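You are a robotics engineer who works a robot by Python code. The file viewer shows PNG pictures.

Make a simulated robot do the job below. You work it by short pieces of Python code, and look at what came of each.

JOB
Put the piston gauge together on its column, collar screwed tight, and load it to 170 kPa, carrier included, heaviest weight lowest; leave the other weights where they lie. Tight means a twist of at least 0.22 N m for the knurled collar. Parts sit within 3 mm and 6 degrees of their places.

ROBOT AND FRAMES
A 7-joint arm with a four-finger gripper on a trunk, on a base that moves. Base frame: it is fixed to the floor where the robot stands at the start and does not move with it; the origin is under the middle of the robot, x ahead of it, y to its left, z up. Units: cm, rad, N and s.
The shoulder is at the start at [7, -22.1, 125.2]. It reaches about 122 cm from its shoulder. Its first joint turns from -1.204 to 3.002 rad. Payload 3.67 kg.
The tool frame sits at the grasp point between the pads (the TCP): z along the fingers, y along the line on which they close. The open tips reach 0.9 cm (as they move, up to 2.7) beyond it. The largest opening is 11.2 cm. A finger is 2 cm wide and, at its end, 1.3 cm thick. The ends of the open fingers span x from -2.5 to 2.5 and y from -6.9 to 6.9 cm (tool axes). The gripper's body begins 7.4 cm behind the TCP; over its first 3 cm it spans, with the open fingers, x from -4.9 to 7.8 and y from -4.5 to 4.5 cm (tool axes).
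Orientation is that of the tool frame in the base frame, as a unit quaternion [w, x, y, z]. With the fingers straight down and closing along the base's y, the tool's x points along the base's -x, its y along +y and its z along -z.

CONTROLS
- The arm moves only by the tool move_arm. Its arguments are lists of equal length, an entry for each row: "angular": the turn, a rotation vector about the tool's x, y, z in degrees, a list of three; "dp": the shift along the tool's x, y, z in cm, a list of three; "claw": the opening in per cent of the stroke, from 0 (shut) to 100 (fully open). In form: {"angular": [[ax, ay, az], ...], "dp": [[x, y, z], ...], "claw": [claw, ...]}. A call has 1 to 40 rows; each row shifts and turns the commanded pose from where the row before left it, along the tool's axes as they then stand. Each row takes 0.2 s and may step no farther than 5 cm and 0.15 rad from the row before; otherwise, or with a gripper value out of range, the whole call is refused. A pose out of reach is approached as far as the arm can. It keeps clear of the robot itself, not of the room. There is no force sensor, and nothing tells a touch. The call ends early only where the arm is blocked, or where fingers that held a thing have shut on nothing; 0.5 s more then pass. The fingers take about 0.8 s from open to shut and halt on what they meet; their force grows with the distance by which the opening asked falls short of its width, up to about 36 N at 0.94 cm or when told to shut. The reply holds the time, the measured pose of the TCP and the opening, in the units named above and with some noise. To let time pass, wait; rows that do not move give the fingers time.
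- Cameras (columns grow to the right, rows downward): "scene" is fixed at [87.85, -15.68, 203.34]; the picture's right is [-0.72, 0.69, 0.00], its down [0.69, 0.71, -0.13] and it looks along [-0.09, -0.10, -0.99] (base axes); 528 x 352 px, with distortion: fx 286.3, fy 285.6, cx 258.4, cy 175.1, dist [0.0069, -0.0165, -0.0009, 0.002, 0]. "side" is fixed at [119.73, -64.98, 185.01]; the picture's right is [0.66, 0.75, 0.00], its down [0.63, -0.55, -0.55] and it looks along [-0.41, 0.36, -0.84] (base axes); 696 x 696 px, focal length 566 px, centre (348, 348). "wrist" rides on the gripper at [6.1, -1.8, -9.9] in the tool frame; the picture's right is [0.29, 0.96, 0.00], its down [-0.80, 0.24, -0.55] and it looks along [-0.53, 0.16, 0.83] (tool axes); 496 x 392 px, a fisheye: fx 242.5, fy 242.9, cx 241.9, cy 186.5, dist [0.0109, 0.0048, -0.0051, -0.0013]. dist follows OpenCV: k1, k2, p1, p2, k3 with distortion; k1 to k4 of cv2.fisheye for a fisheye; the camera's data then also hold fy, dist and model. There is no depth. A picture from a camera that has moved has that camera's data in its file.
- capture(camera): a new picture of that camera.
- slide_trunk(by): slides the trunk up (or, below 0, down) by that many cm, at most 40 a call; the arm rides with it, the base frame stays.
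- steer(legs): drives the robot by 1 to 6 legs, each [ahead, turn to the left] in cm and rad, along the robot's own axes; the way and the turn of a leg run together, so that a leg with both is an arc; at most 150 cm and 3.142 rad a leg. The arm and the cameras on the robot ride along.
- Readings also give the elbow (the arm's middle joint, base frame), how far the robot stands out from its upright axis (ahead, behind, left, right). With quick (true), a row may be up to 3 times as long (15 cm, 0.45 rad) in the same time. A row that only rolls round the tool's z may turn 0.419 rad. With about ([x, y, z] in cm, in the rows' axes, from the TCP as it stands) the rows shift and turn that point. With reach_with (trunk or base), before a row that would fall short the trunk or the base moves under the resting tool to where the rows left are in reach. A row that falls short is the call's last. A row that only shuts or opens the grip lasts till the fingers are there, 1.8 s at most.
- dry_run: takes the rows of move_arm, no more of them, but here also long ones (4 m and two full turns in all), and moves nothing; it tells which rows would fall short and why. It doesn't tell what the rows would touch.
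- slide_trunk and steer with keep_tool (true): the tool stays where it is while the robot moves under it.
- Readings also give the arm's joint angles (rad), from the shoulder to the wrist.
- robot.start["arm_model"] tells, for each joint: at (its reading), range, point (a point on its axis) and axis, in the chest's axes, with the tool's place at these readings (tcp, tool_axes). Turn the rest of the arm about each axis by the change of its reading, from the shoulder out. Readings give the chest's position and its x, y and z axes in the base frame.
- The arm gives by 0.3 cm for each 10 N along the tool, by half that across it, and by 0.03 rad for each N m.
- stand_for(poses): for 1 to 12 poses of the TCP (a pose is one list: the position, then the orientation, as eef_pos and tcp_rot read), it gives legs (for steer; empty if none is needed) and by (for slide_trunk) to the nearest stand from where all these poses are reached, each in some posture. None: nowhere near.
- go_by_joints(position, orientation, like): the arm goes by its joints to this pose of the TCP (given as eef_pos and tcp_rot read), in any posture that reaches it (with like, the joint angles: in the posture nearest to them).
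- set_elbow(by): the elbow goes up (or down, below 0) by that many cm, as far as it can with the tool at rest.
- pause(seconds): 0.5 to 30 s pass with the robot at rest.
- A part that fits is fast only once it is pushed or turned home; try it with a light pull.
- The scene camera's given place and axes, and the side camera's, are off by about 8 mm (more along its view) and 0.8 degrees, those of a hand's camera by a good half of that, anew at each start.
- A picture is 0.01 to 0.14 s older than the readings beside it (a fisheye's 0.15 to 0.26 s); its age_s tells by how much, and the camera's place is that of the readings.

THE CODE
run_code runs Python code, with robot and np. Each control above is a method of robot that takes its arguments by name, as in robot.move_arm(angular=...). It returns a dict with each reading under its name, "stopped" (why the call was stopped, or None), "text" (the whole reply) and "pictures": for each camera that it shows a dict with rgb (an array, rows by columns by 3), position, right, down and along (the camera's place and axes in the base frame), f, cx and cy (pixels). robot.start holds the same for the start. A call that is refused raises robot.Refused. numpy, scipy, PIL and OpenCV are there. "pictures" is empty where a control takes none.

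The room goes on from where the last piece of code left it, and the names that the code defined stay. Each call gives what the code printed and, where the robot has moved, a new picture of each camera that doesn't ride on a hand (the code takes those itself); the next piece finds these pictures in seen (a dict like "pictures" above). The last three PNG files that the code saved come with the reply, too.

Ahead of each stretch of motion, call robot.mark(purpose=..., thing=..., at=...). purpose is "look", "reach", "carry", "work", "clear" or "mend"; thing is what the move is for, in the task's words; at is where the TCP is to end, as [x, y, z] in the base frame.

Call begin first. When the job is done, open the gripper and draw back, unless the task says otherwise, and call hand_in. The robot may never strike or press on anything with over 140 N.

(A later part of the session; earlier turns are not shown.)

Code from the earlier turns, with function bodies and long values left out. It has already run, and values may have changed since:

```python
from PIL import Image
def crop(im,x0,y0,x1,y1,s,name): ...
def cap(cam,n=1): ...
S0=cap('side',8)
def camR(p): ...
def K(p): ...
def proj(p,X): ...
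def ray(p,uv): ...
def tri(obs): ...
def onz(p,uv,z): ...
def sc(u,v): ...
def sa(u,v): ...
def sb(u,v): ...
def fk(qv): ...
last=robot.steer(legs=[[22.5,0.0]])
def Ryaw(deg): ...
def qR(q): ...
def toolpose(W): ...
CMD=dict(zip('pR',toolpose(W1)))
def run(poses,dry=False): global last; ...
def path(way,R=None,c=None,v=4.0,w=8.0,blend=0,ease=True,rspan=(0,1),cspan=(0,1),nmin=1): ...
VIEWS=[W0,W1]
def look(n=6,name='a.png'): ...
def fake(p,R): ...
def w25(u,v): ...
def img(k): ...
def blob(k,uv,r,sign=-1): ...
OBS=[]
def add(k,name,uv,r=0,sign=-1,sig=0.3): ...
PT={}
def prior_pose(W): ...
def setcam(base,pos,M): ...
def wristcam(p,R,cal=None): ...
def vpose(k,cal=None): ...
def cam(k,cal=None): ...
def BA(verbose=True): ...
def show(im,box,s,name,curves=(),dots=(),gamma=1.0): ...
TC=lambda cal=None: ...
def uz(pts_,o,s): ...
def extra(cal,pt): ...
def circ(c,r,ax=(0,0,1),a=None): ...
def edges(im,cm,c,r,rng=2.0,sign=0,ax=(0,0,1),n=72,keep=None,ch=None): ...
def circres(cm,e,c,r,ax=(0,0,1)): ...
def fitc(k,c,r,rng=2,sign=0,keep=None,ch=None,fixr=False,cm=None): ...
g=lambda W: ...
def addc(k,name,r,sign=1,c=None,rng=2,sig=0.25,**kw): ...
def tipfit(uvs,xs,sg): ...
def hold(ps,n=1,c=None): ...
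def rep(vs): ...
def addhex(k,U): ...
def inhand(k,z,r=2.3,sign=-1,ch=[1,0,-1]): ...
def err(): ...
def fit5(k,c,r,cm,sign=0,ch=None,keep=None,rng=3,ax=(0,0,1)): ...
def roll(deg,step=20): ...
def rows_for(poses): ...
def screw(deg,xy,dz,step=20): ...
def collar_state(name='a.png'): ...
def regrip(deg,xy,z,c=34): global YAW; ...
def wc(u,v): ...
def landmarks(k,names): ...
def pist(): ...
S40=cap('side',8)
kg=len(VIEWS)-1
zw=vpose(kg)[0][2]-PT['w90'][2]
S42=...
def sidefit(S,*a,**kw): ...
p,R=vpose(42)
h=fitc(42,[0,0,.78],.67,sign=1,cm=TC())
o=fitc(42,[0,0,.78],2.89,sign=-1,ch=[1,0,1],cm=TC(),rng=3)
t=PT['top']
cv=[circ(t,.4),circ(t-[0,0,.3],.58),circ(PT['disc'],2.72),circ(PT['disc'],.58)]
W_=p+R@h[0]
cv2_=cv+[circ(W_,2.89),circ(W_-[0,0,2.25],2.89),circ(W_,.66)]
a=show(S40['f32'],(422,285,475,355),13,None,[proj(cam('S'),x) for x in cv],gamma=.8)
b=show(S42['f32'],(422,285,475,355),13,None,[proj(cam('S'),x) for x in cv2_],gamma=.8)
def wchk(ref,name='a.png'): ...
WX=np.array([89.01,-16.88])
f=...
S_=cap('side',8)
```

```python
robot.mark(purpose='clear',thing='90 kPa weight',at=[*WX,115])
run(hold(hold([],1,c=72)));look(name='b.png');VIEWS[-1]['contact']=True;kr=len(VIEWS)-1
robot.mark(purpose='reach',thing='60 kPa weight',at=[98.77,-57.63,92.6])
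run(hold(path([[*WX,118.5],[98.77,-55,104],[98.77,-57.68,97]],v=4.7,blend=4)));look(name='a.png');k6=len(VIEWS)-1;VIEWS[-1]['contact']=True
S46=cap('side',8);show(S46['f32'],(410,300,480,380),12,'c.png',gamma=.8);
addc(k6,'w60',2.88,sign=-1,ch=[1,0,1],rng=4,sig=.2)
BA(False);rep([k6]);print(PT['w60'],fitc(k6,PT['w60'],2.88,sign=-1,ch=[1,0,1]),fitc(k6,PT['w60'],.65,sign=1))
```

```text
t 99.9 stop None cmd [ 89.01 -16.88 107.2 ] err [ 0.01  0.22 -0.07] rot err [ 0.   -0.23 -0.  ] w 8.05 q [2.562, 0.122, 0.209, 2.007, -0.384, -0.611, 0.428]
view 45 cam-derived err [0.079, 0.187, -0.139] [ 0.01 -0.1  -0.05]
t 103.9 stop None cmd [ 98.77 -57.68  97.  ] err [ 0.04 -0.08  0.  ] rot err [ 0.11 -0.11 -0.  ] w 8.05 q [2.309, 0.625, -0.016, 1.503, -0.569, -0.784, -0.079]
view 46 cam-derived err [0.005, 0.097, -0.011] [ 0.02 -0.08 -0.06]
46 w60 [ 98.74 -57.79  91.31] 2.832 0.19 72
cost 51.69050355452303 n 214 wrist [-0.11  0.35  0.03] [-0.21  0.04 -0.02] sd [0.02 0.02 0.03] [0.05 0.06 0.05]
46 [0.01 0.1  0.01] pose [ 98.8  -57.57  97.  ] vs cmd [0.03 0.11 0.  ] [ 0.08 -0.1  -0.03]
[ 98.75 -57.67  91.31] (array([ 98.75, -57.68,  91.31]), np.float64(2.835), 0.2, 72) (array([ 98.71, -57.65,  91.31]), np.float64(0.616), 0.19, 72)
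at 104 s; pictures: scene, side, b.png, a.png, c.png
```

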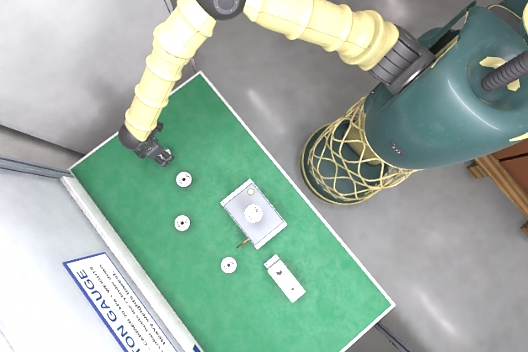

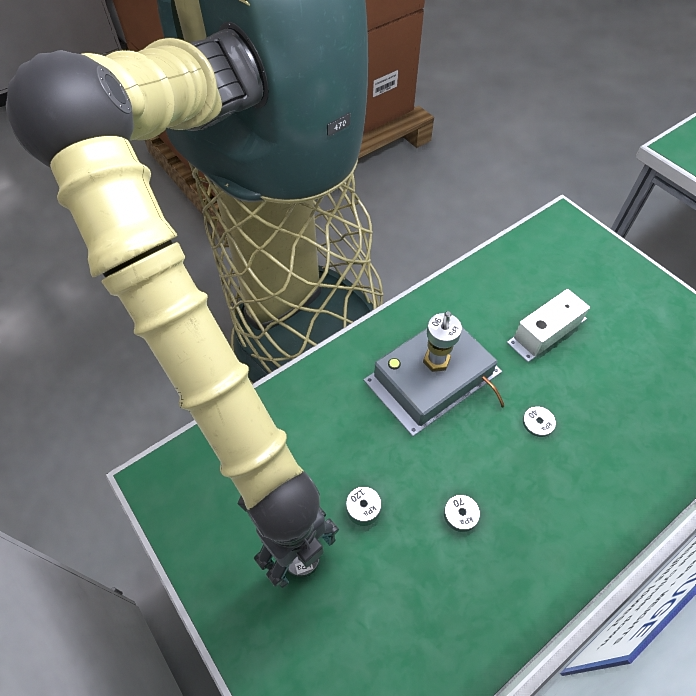

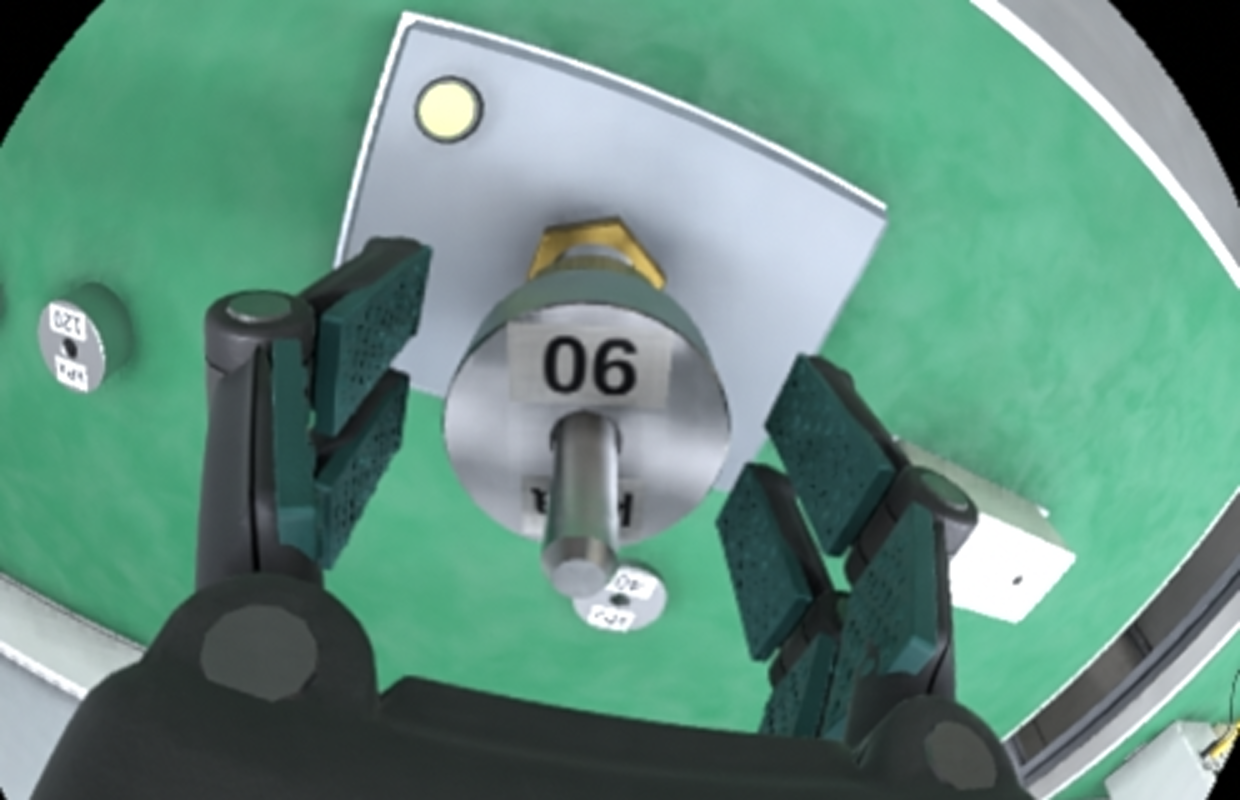

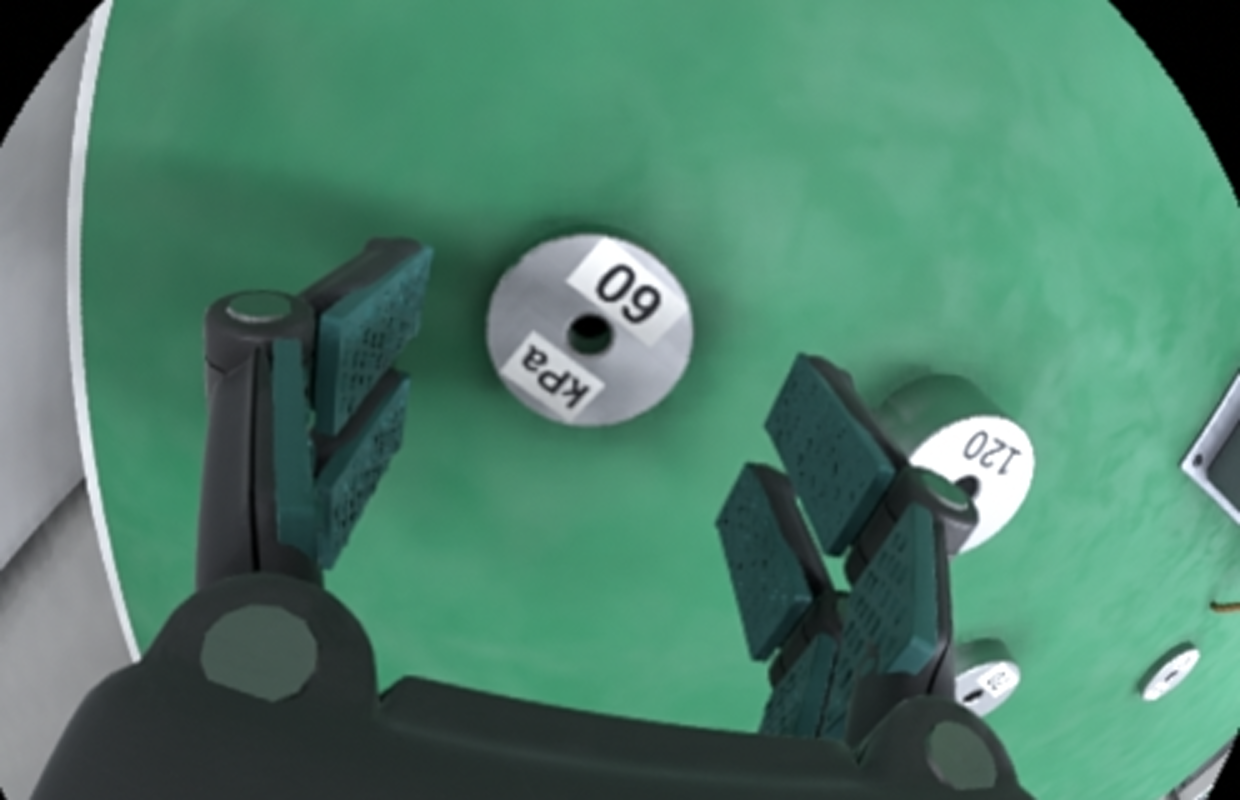

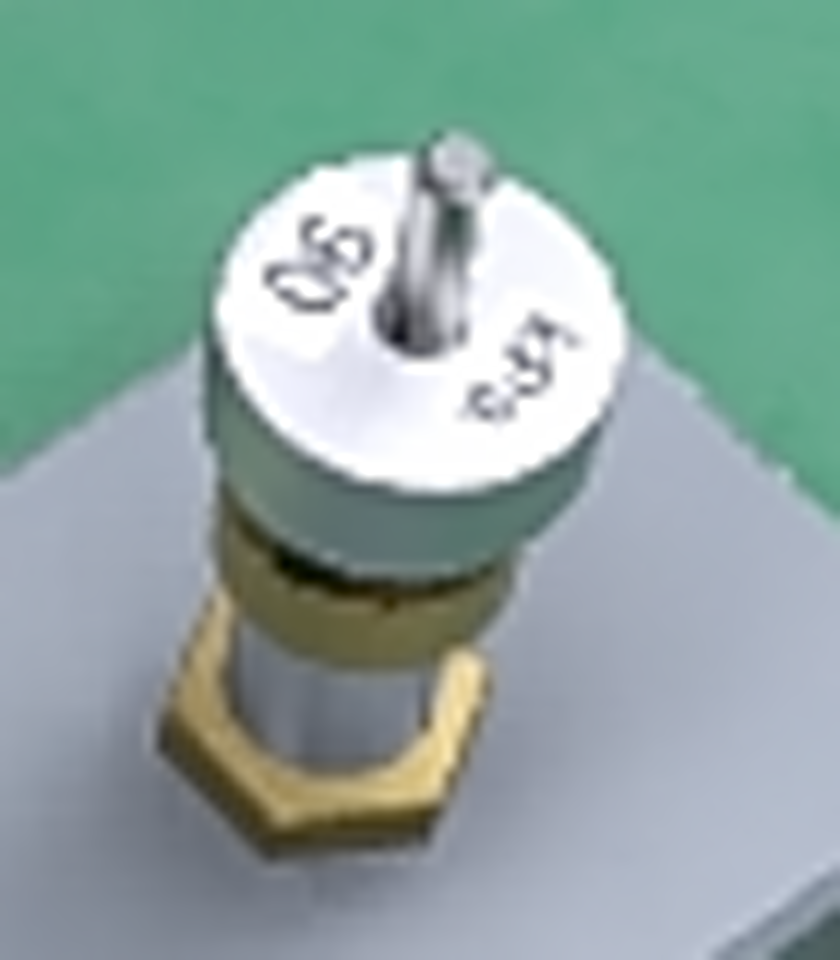

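```python
robot.mark(purpose='reach',thing='60 kPa weight',at=[98.74,-57.75,92.65])
run(hold(hold(path([[98.74,-57.75,92.65]],v=2),1,c=40)));f=wchk([0,0,1.38],'b.png')
if 5.3<last['width']<6.1:
    robot.mark(purpose='carry',thing='60 kPa weight',at=[89.1,-16.87,109.4])
    x=89.1+np.clip(f[0][0],-.2,.2)
    run(hold(path([[98.74,-57.75,101],[92,-29,116.3],[x,-16.87,116.3],[x,-16.87,114.2]],v=4,blend=5),2));f=wchk(f[0]);kh=len(VIEWS)-1
    S48=cap('side',8)
    landmarks(kh,['lvl','w120','rs1']);landmarks(kr,['lvl','w120'])
    PT['W90']=np.array([89.15,-16.78,106.6])
    sidefit(S46,'W90',2.88,sign=-1,ch=[1,0,1],rng=2,sig=.2)
    addc(kr,'W90',2.88,sign=-1,ch=[1,0,1],rng=3,fixr=True)
    add('S','top2',uz((459,161),(410,300),12));add(kr,'top2',w25(579,578))
    BA(False);rep([kr,kh]);print(PT['W90'],PT['top2'],PT['top'])
    p,R=vpose(kh);h=fitc(kh,f[0],.68,sign=1,cm=TC());W_=p+R@h[0];print(h,W_)
    cv=[circ(PT['top2'],.4),circ(PT['W90'],2.89),circ(W_,2.89),circ(W_-[0,0,1.45],2.89),circ(W_,.68)]
    show(VIEWS[kh]['f32'],(170,70,305,225),7,'b.png',[proj(cam(kh),x) for x in cv],gamma=.7)
    show(S48['f32'],(415,285,480,365),12,'c.png',[proj(cam('S'),x) for x in cv],gamma=.8)
```

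```text
t 105.9 stop None cmd [ 98.74 -57.75  92.65] err [-0.07  0.14 -0.03] rot err [ 0.   -0.11 -0.  ] w 5.62 q [2.241, 0.632, 0.003, 1.492, -0.585, -0.735, -0.066]
view 47 cam-derived err [-0.054, 0.109, -0.0] [-0.04 -0.01 -0.13]
err [-0.06  0.12 -0.02] [-0.02 -0.06 -0.06] (array([-0.14,  0.01,  1.38]), array([0.03, 0.08]), 0.21, 143)
t 110.6 stop None cmd [ 88.96 -16.87 114.2 ] err [ 0.12  0.17 -0.04] rot err [ 0.11 -0.11 -0.  ] w 5.62 q [2.663, 0.154, 0.234, 1.986, -0.36, -0.744, 0.408]
view 48 cam-derived err [0.083, -0.0, 0.144] [ 0.04 -0.21  0.02]
err [0.1  0.08 0.05] [ 0.08 -0.16  0.01] (array([-0.14,  0.03,  1.37]), array([ 0.54, -0.72]), 0.26, 138)
48 lvl [ 84.44 -23.29  95.91] 0.956 0.1 72
48 w120 [ 99.55 -44.61  92.82] 2.867 0.25 70
45 lvl [ 84.38 -23.22  95.91] 0.929 0.14 72
45 w120 [ 99.41 -44.47  92.82] 2.882 0.31 67
S W90 [ 89.09 -16.75 106.6 ] 2.883 0.11 69
45 W90 [ 89.21 -16.68 106.6 ] 2.88 0.24 58
cost 55.66204716826141 n 226 wrist [-0.11  0.35  0.02] [-0.21  0.04 -0.02] sd [0.02 0.02 0.03] [0.05 0.06 0.05]
45 [-0.03 -0.07  0.01] pose [ 89.02 -16.74 107.11] vs cmd [ 0.01  0.14 -0.09] [-0.03 -0.17 -0.03]
48 [-0.07 -0.    0.  ] pose [ 89.   -16.79 114.26] vs cmd [0.03 0.08 0.06] [ 0.08 -0.13 -0.04]
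[ 89.14 -16.76 106.68] [ 89.15 -16.77 110.5 ] [ 89.16 -16.78 110.42]
(array([-0.12, -0.01,  1.37]), np.float64(0.731), 0.25, 56) [ 89.12 -16.79 112.88]
at 111 s; pictures: scene, side, a.png, b.png, c.png
```

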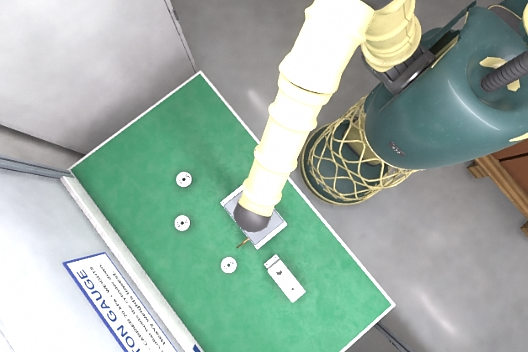

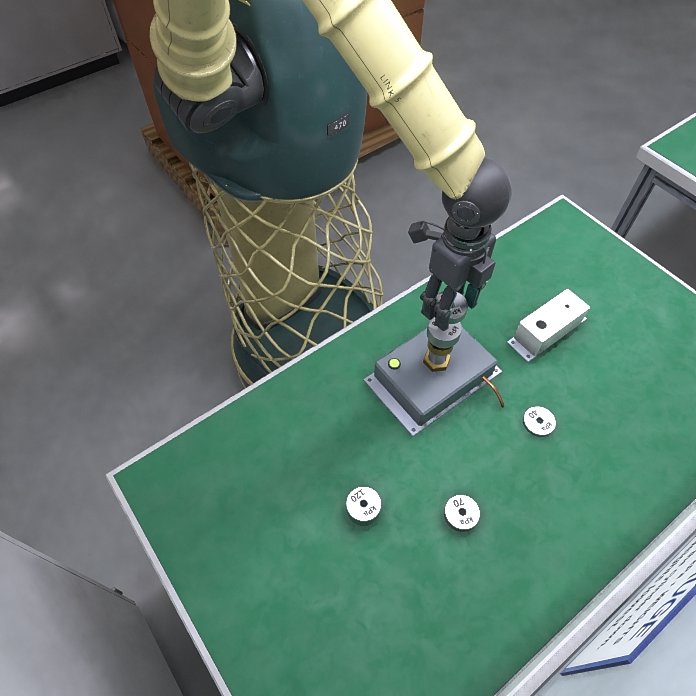

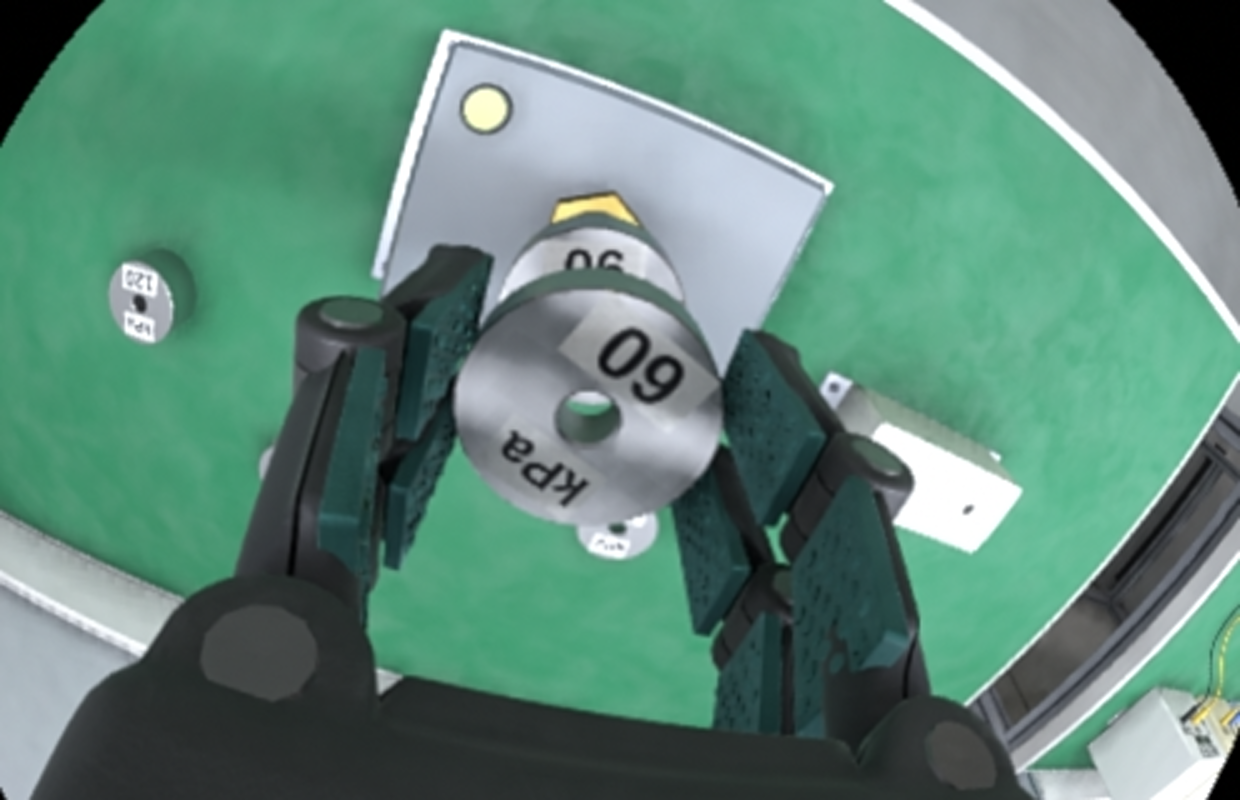

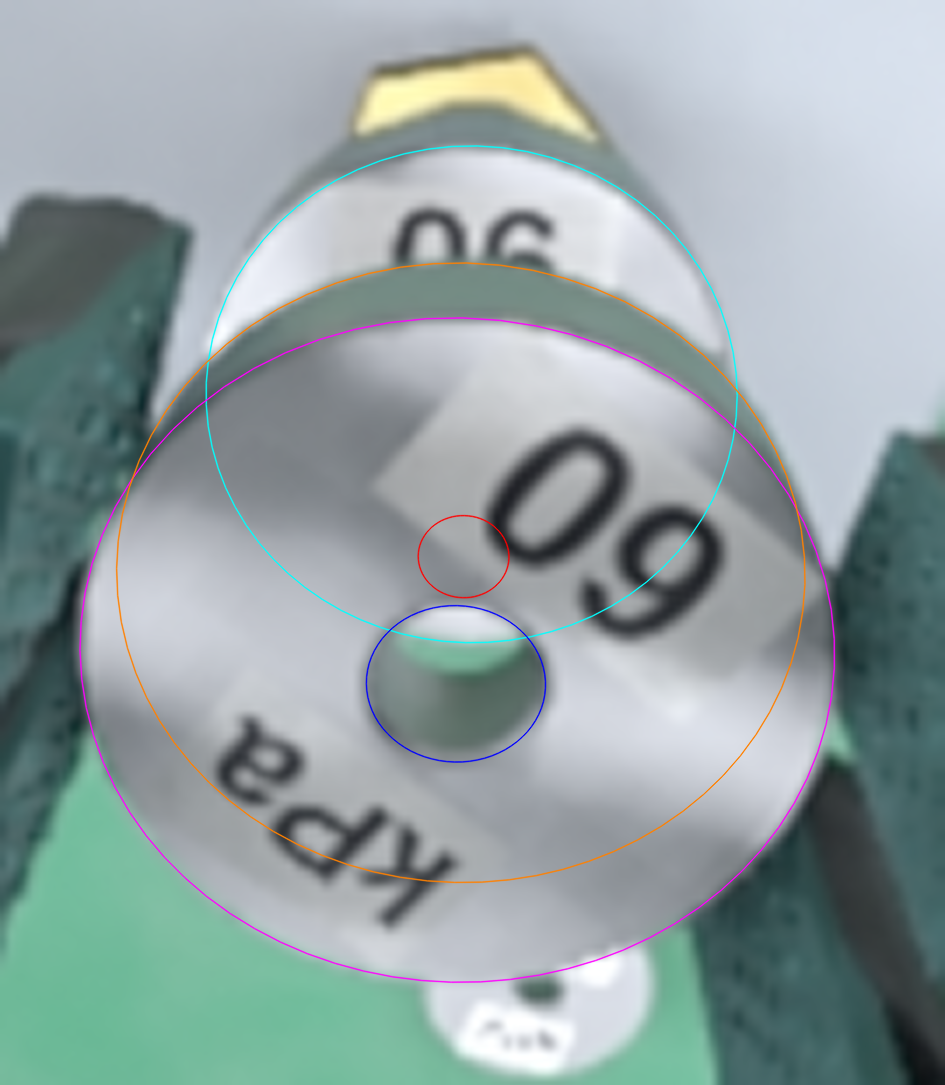

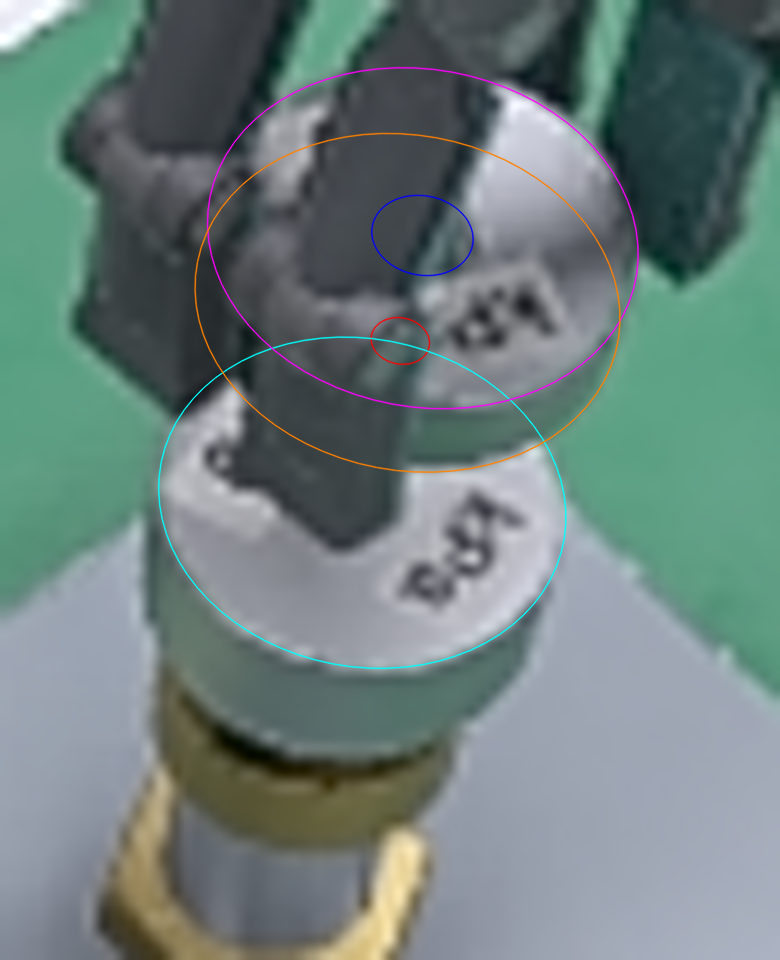

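```python
WX=np.array([88.99,-16.86])
robot.mark(purpose='carry',thing='60 kPa weight',at=[*WX,109.35])
run(hold(path([[*WX,113.7],[*WX,112.5]],v=.6,blend=.25)));f=wchk([-.14,0,1.37],'b.png')
if err()[0][2]<0.22 and np.all(abs(f[1])<3) and abs(f[0][2]-1.37)<.15:
    run(hold(path([[*WX,109.35]],v=1.1)));f=wchk([-.14,0,1.37])
S_=cap('side',8);show(S_['f32'],(410,290,480,380),12,'c.png',gamma=.8);
```

```text
t 111.7 stop None cmd [ 88.99 -16.86 112.5 ] err [ 0.04 -0.08  0.  ] rot err [ 0.11 -0.11 -0.  ] w 5.62 q [2.641, 0.147, 0.227, 1.991, -0.363, -0.712, 0.41]
view 49 cam-derived err [0.08, -0.019, 0.049] [ 0.17 -0.12  0.03]
err [ 0.06 -0.05  0.02] [ 0.14 -0.12  0.01] (array([-0.14,  0.02,  1.36]), array([ 0.69, -0.67]), 0.24, 137)
t 112.9 stop None cmd [ 88.99 -16.86 109.35] err [0.08 0.09 0.24] rot err [ 0.   -0.11 -0.  ] w 5.62 q [2.597, 0.131, 0.216, 2.002, -0.37, -0.654, 0.415]
view 50 cam-derived err [0.111, -0.102, 0.085] [ 0.05 -0.22 -0.09]
err [ 0.1  -0.01  0.16] [ 0.02 -0.17 -0.05] (array([-0.16,  0.02,  1.39]), array([ 0.22, -0.05]), 0.25, 137)
at 113 s; pictures: scene, side, b.png, a.png, c.png
```

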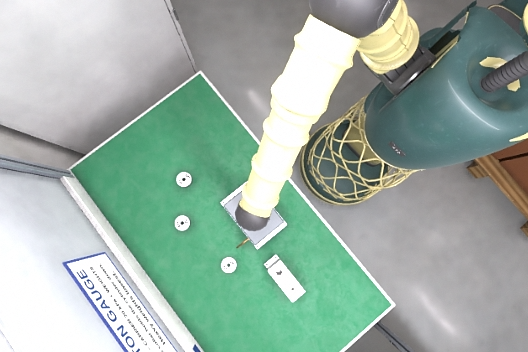

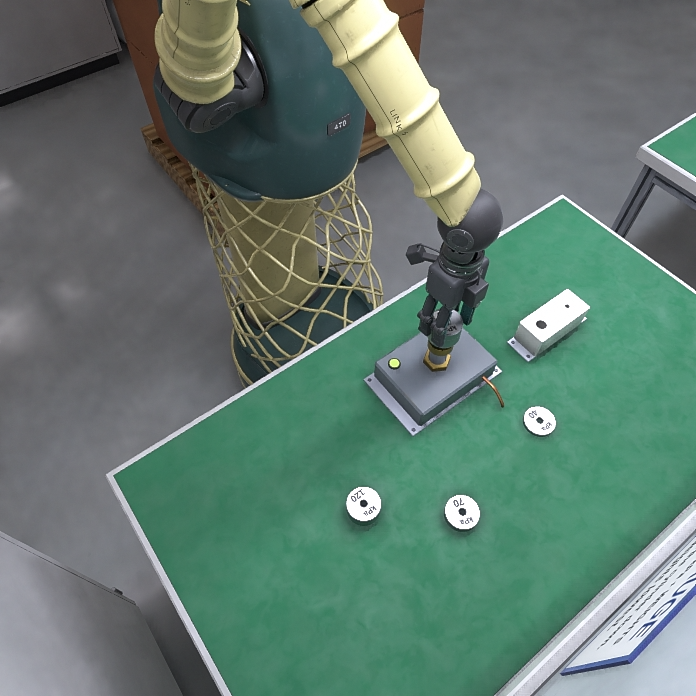

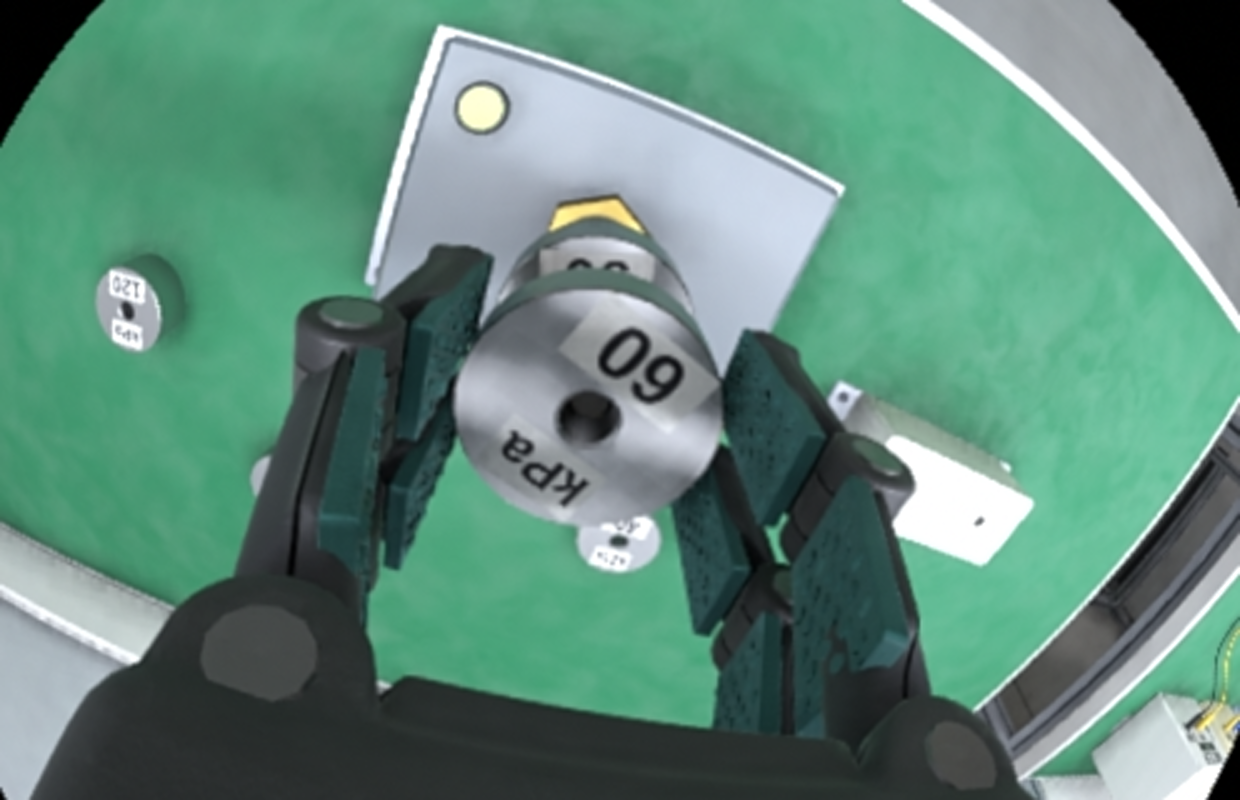

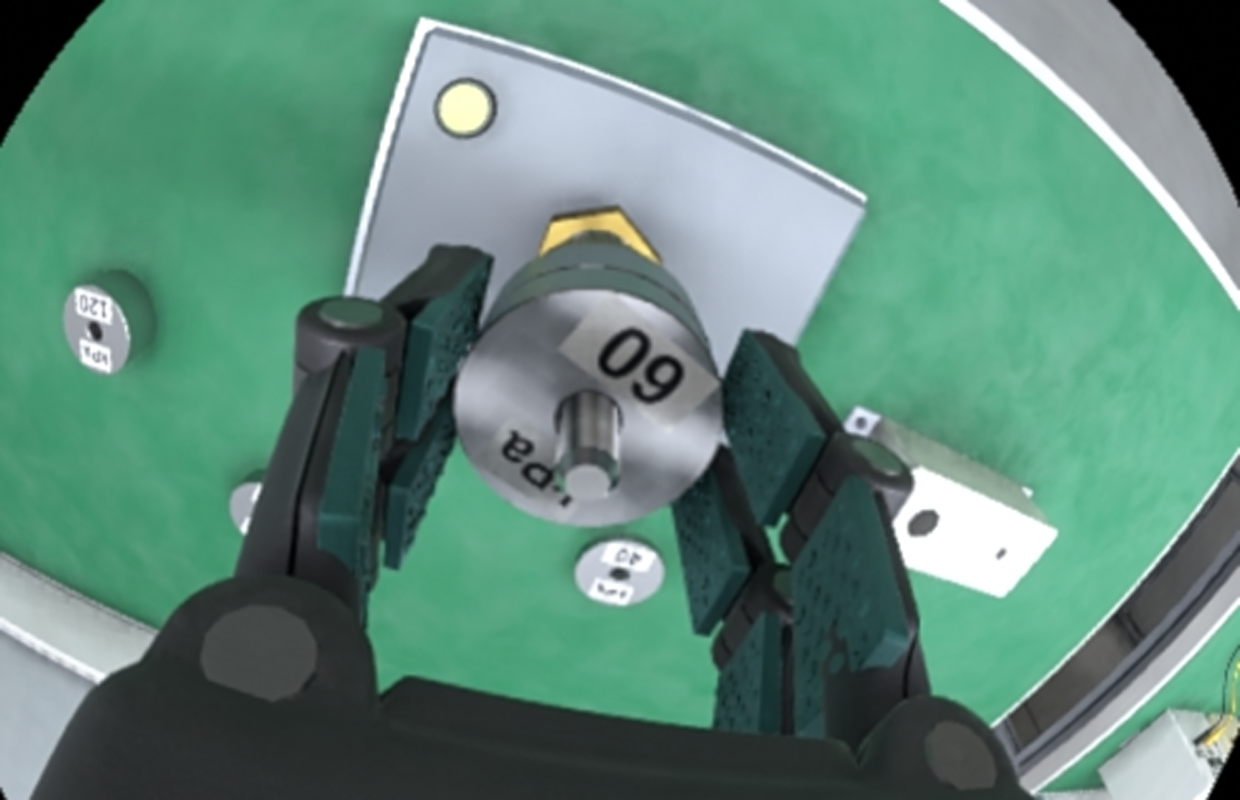

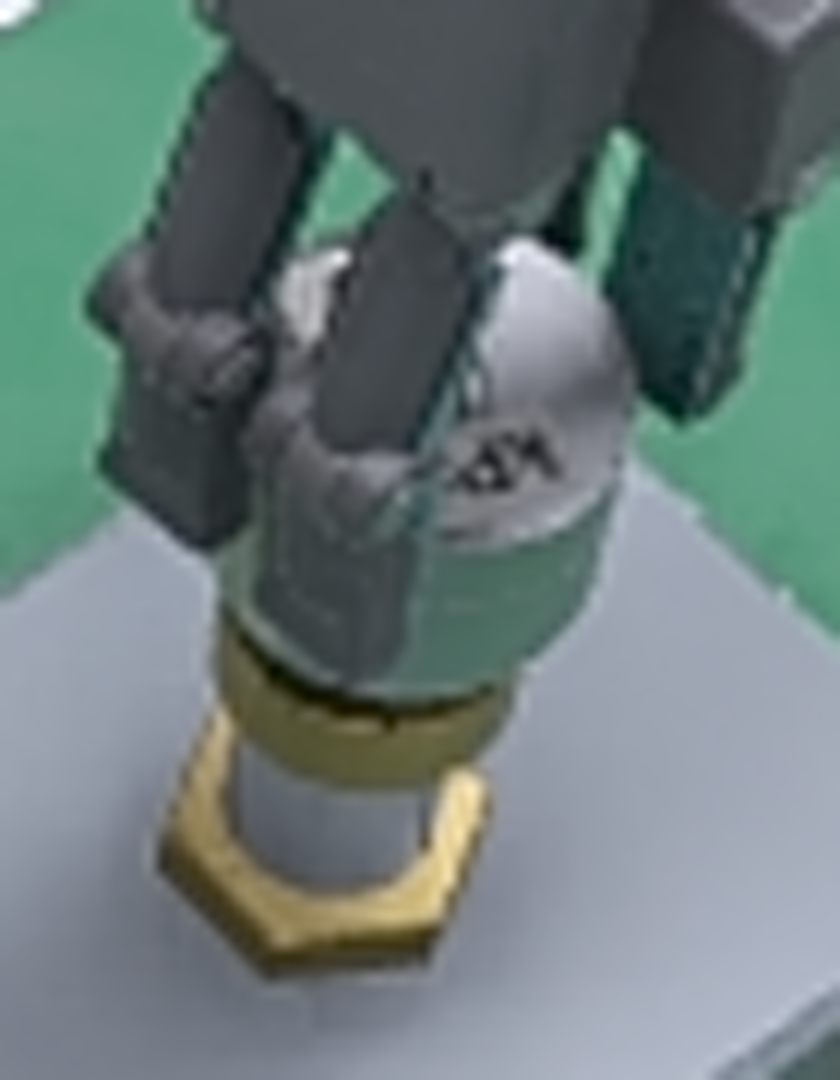

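```python
robot.mark(purpose='clear',thing='60 kPa weight',at=[77,-20,125])
ps=hold([],1,c=75);c0=CMD['c'];CMD['c']=75
ps+=path([[*WX,120],[77,-20,125]],c=100,v=4,blend=4);CMD['c']=c0
run(hold(ps));look(name='a.png');kf=len(VIEWS)-1
SF=cap('side',8);show(SF['f32'],(410,300,480,380),12,'c.png',gamma=.8)
VIEWS.append(SF);k=len(VIEWS)-1
print('stack',fitc(k,[89.14,-16.78,108.12],2.88,sign=-1,ch=[1,0,1],cm=cam('S')))
for n in ['w40','w70','w120']: print(n,fitc(k,PT[n],2.88,sign=-1,ch=[1,0,1],cm=cam('S'))[0]-fitc('S',PT[n],2.88,sign=-1,ch=[1,0,1])[0])
VIEWS.pop()
u=proj(cam(kf),[89.1,-16.8,104])[0];show(VIEWS[kf]['f32'],(u[0]-40,u[1]-50,u[0]+40,u[1]+55),10,'b.png');
```

```text
t 115.9 stop None cmd [ 77. -20. 125.] err [-0.02  0.11 -0.05] rot err [ 0.11  0.11 -0.  ] w 11.16 q [2.96, 0.375, 0.304, 2.187, -0.51, -0.949, 0.564]
view 51 cam-derived err [-0.05, -0.086, -0.04] [0.24 0.17 0.02]
stack (array([ 89.1 , -16.76, 108.12]), np.float64(2.883), 0.11, 72)
w40 [-0. -0.  0.]
w70 [-0.  0.  0.]
w120 [ 0. -0.  0.]
at 116 s; pictures: scene, side, a.png, c.png, b.png
```

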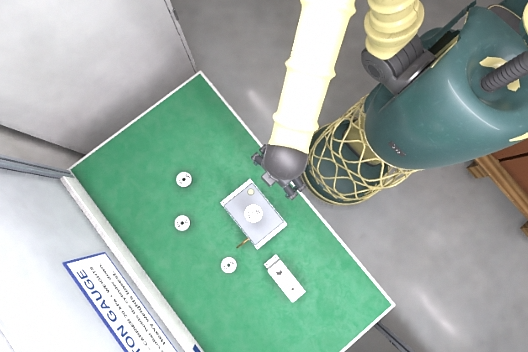

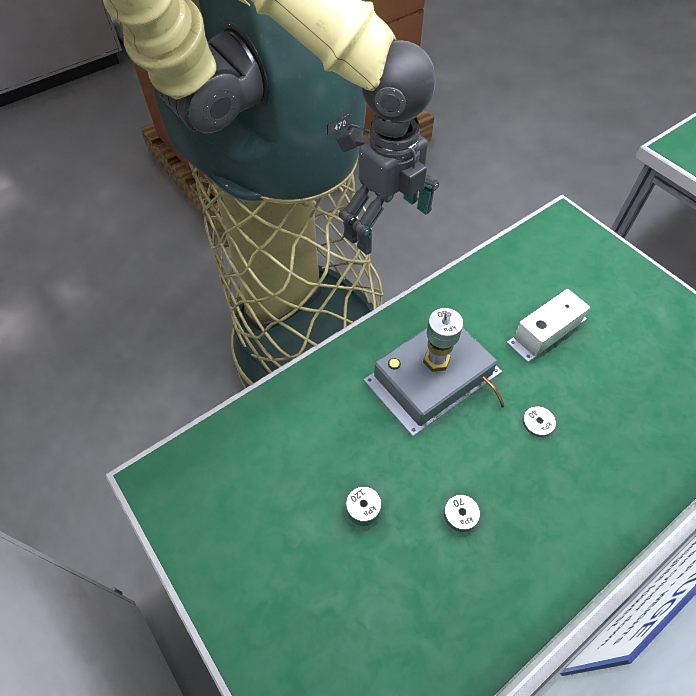

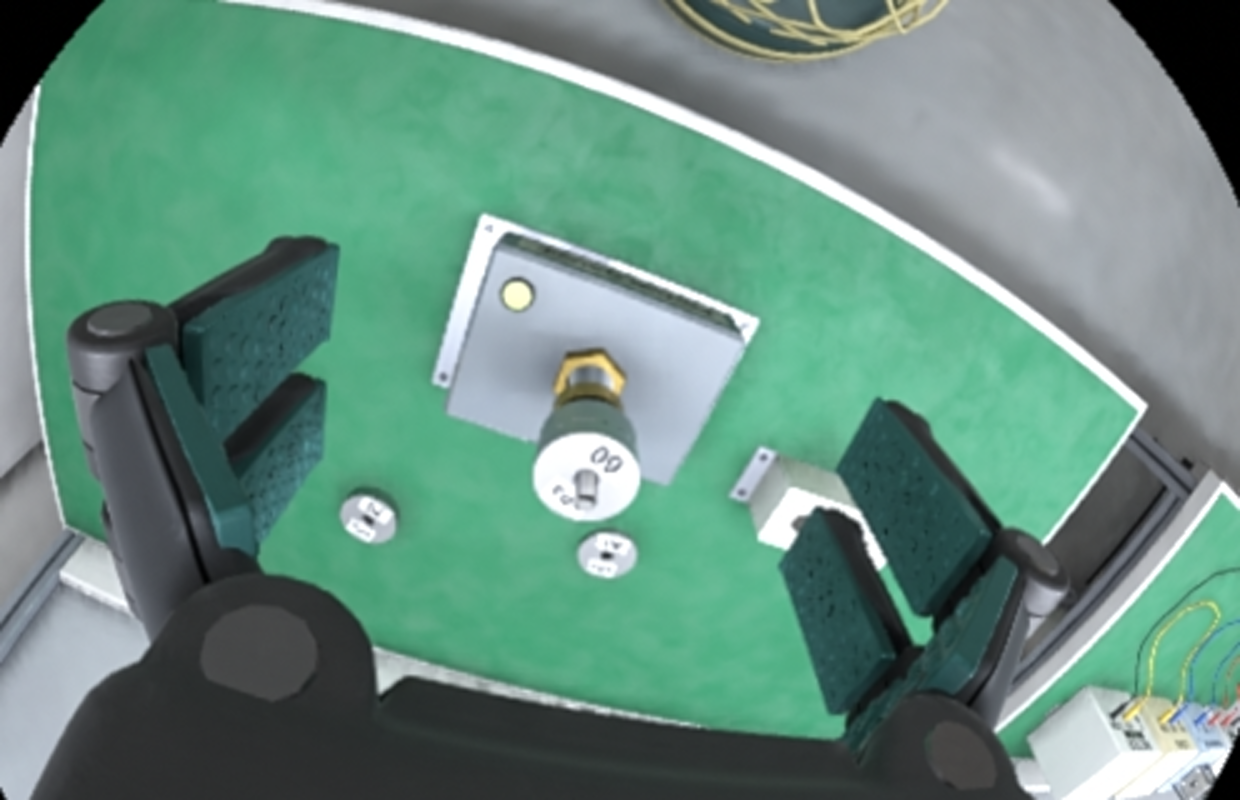

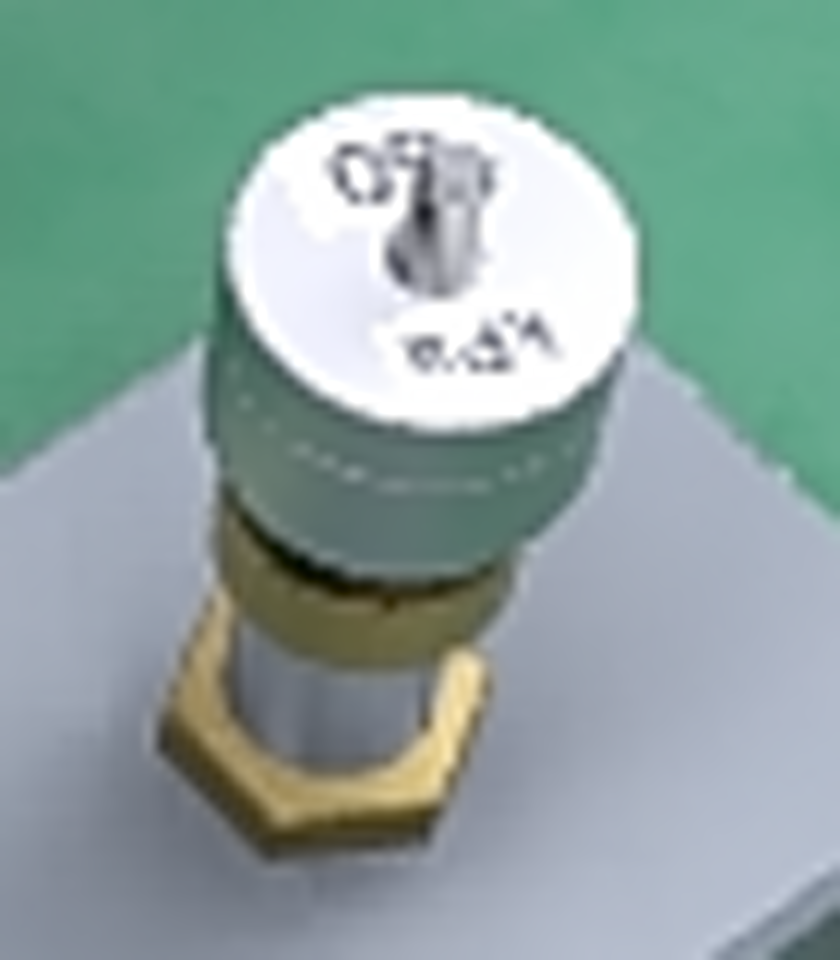

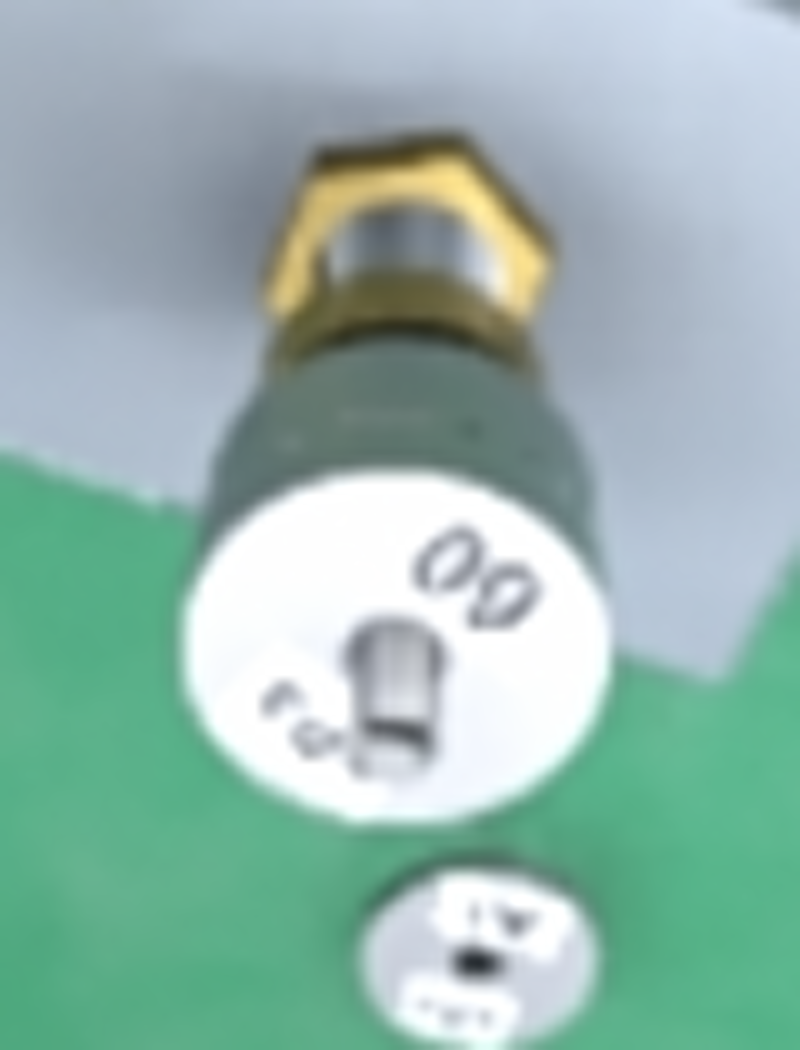

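Request:
hand_in()

```text
Handed in.
```

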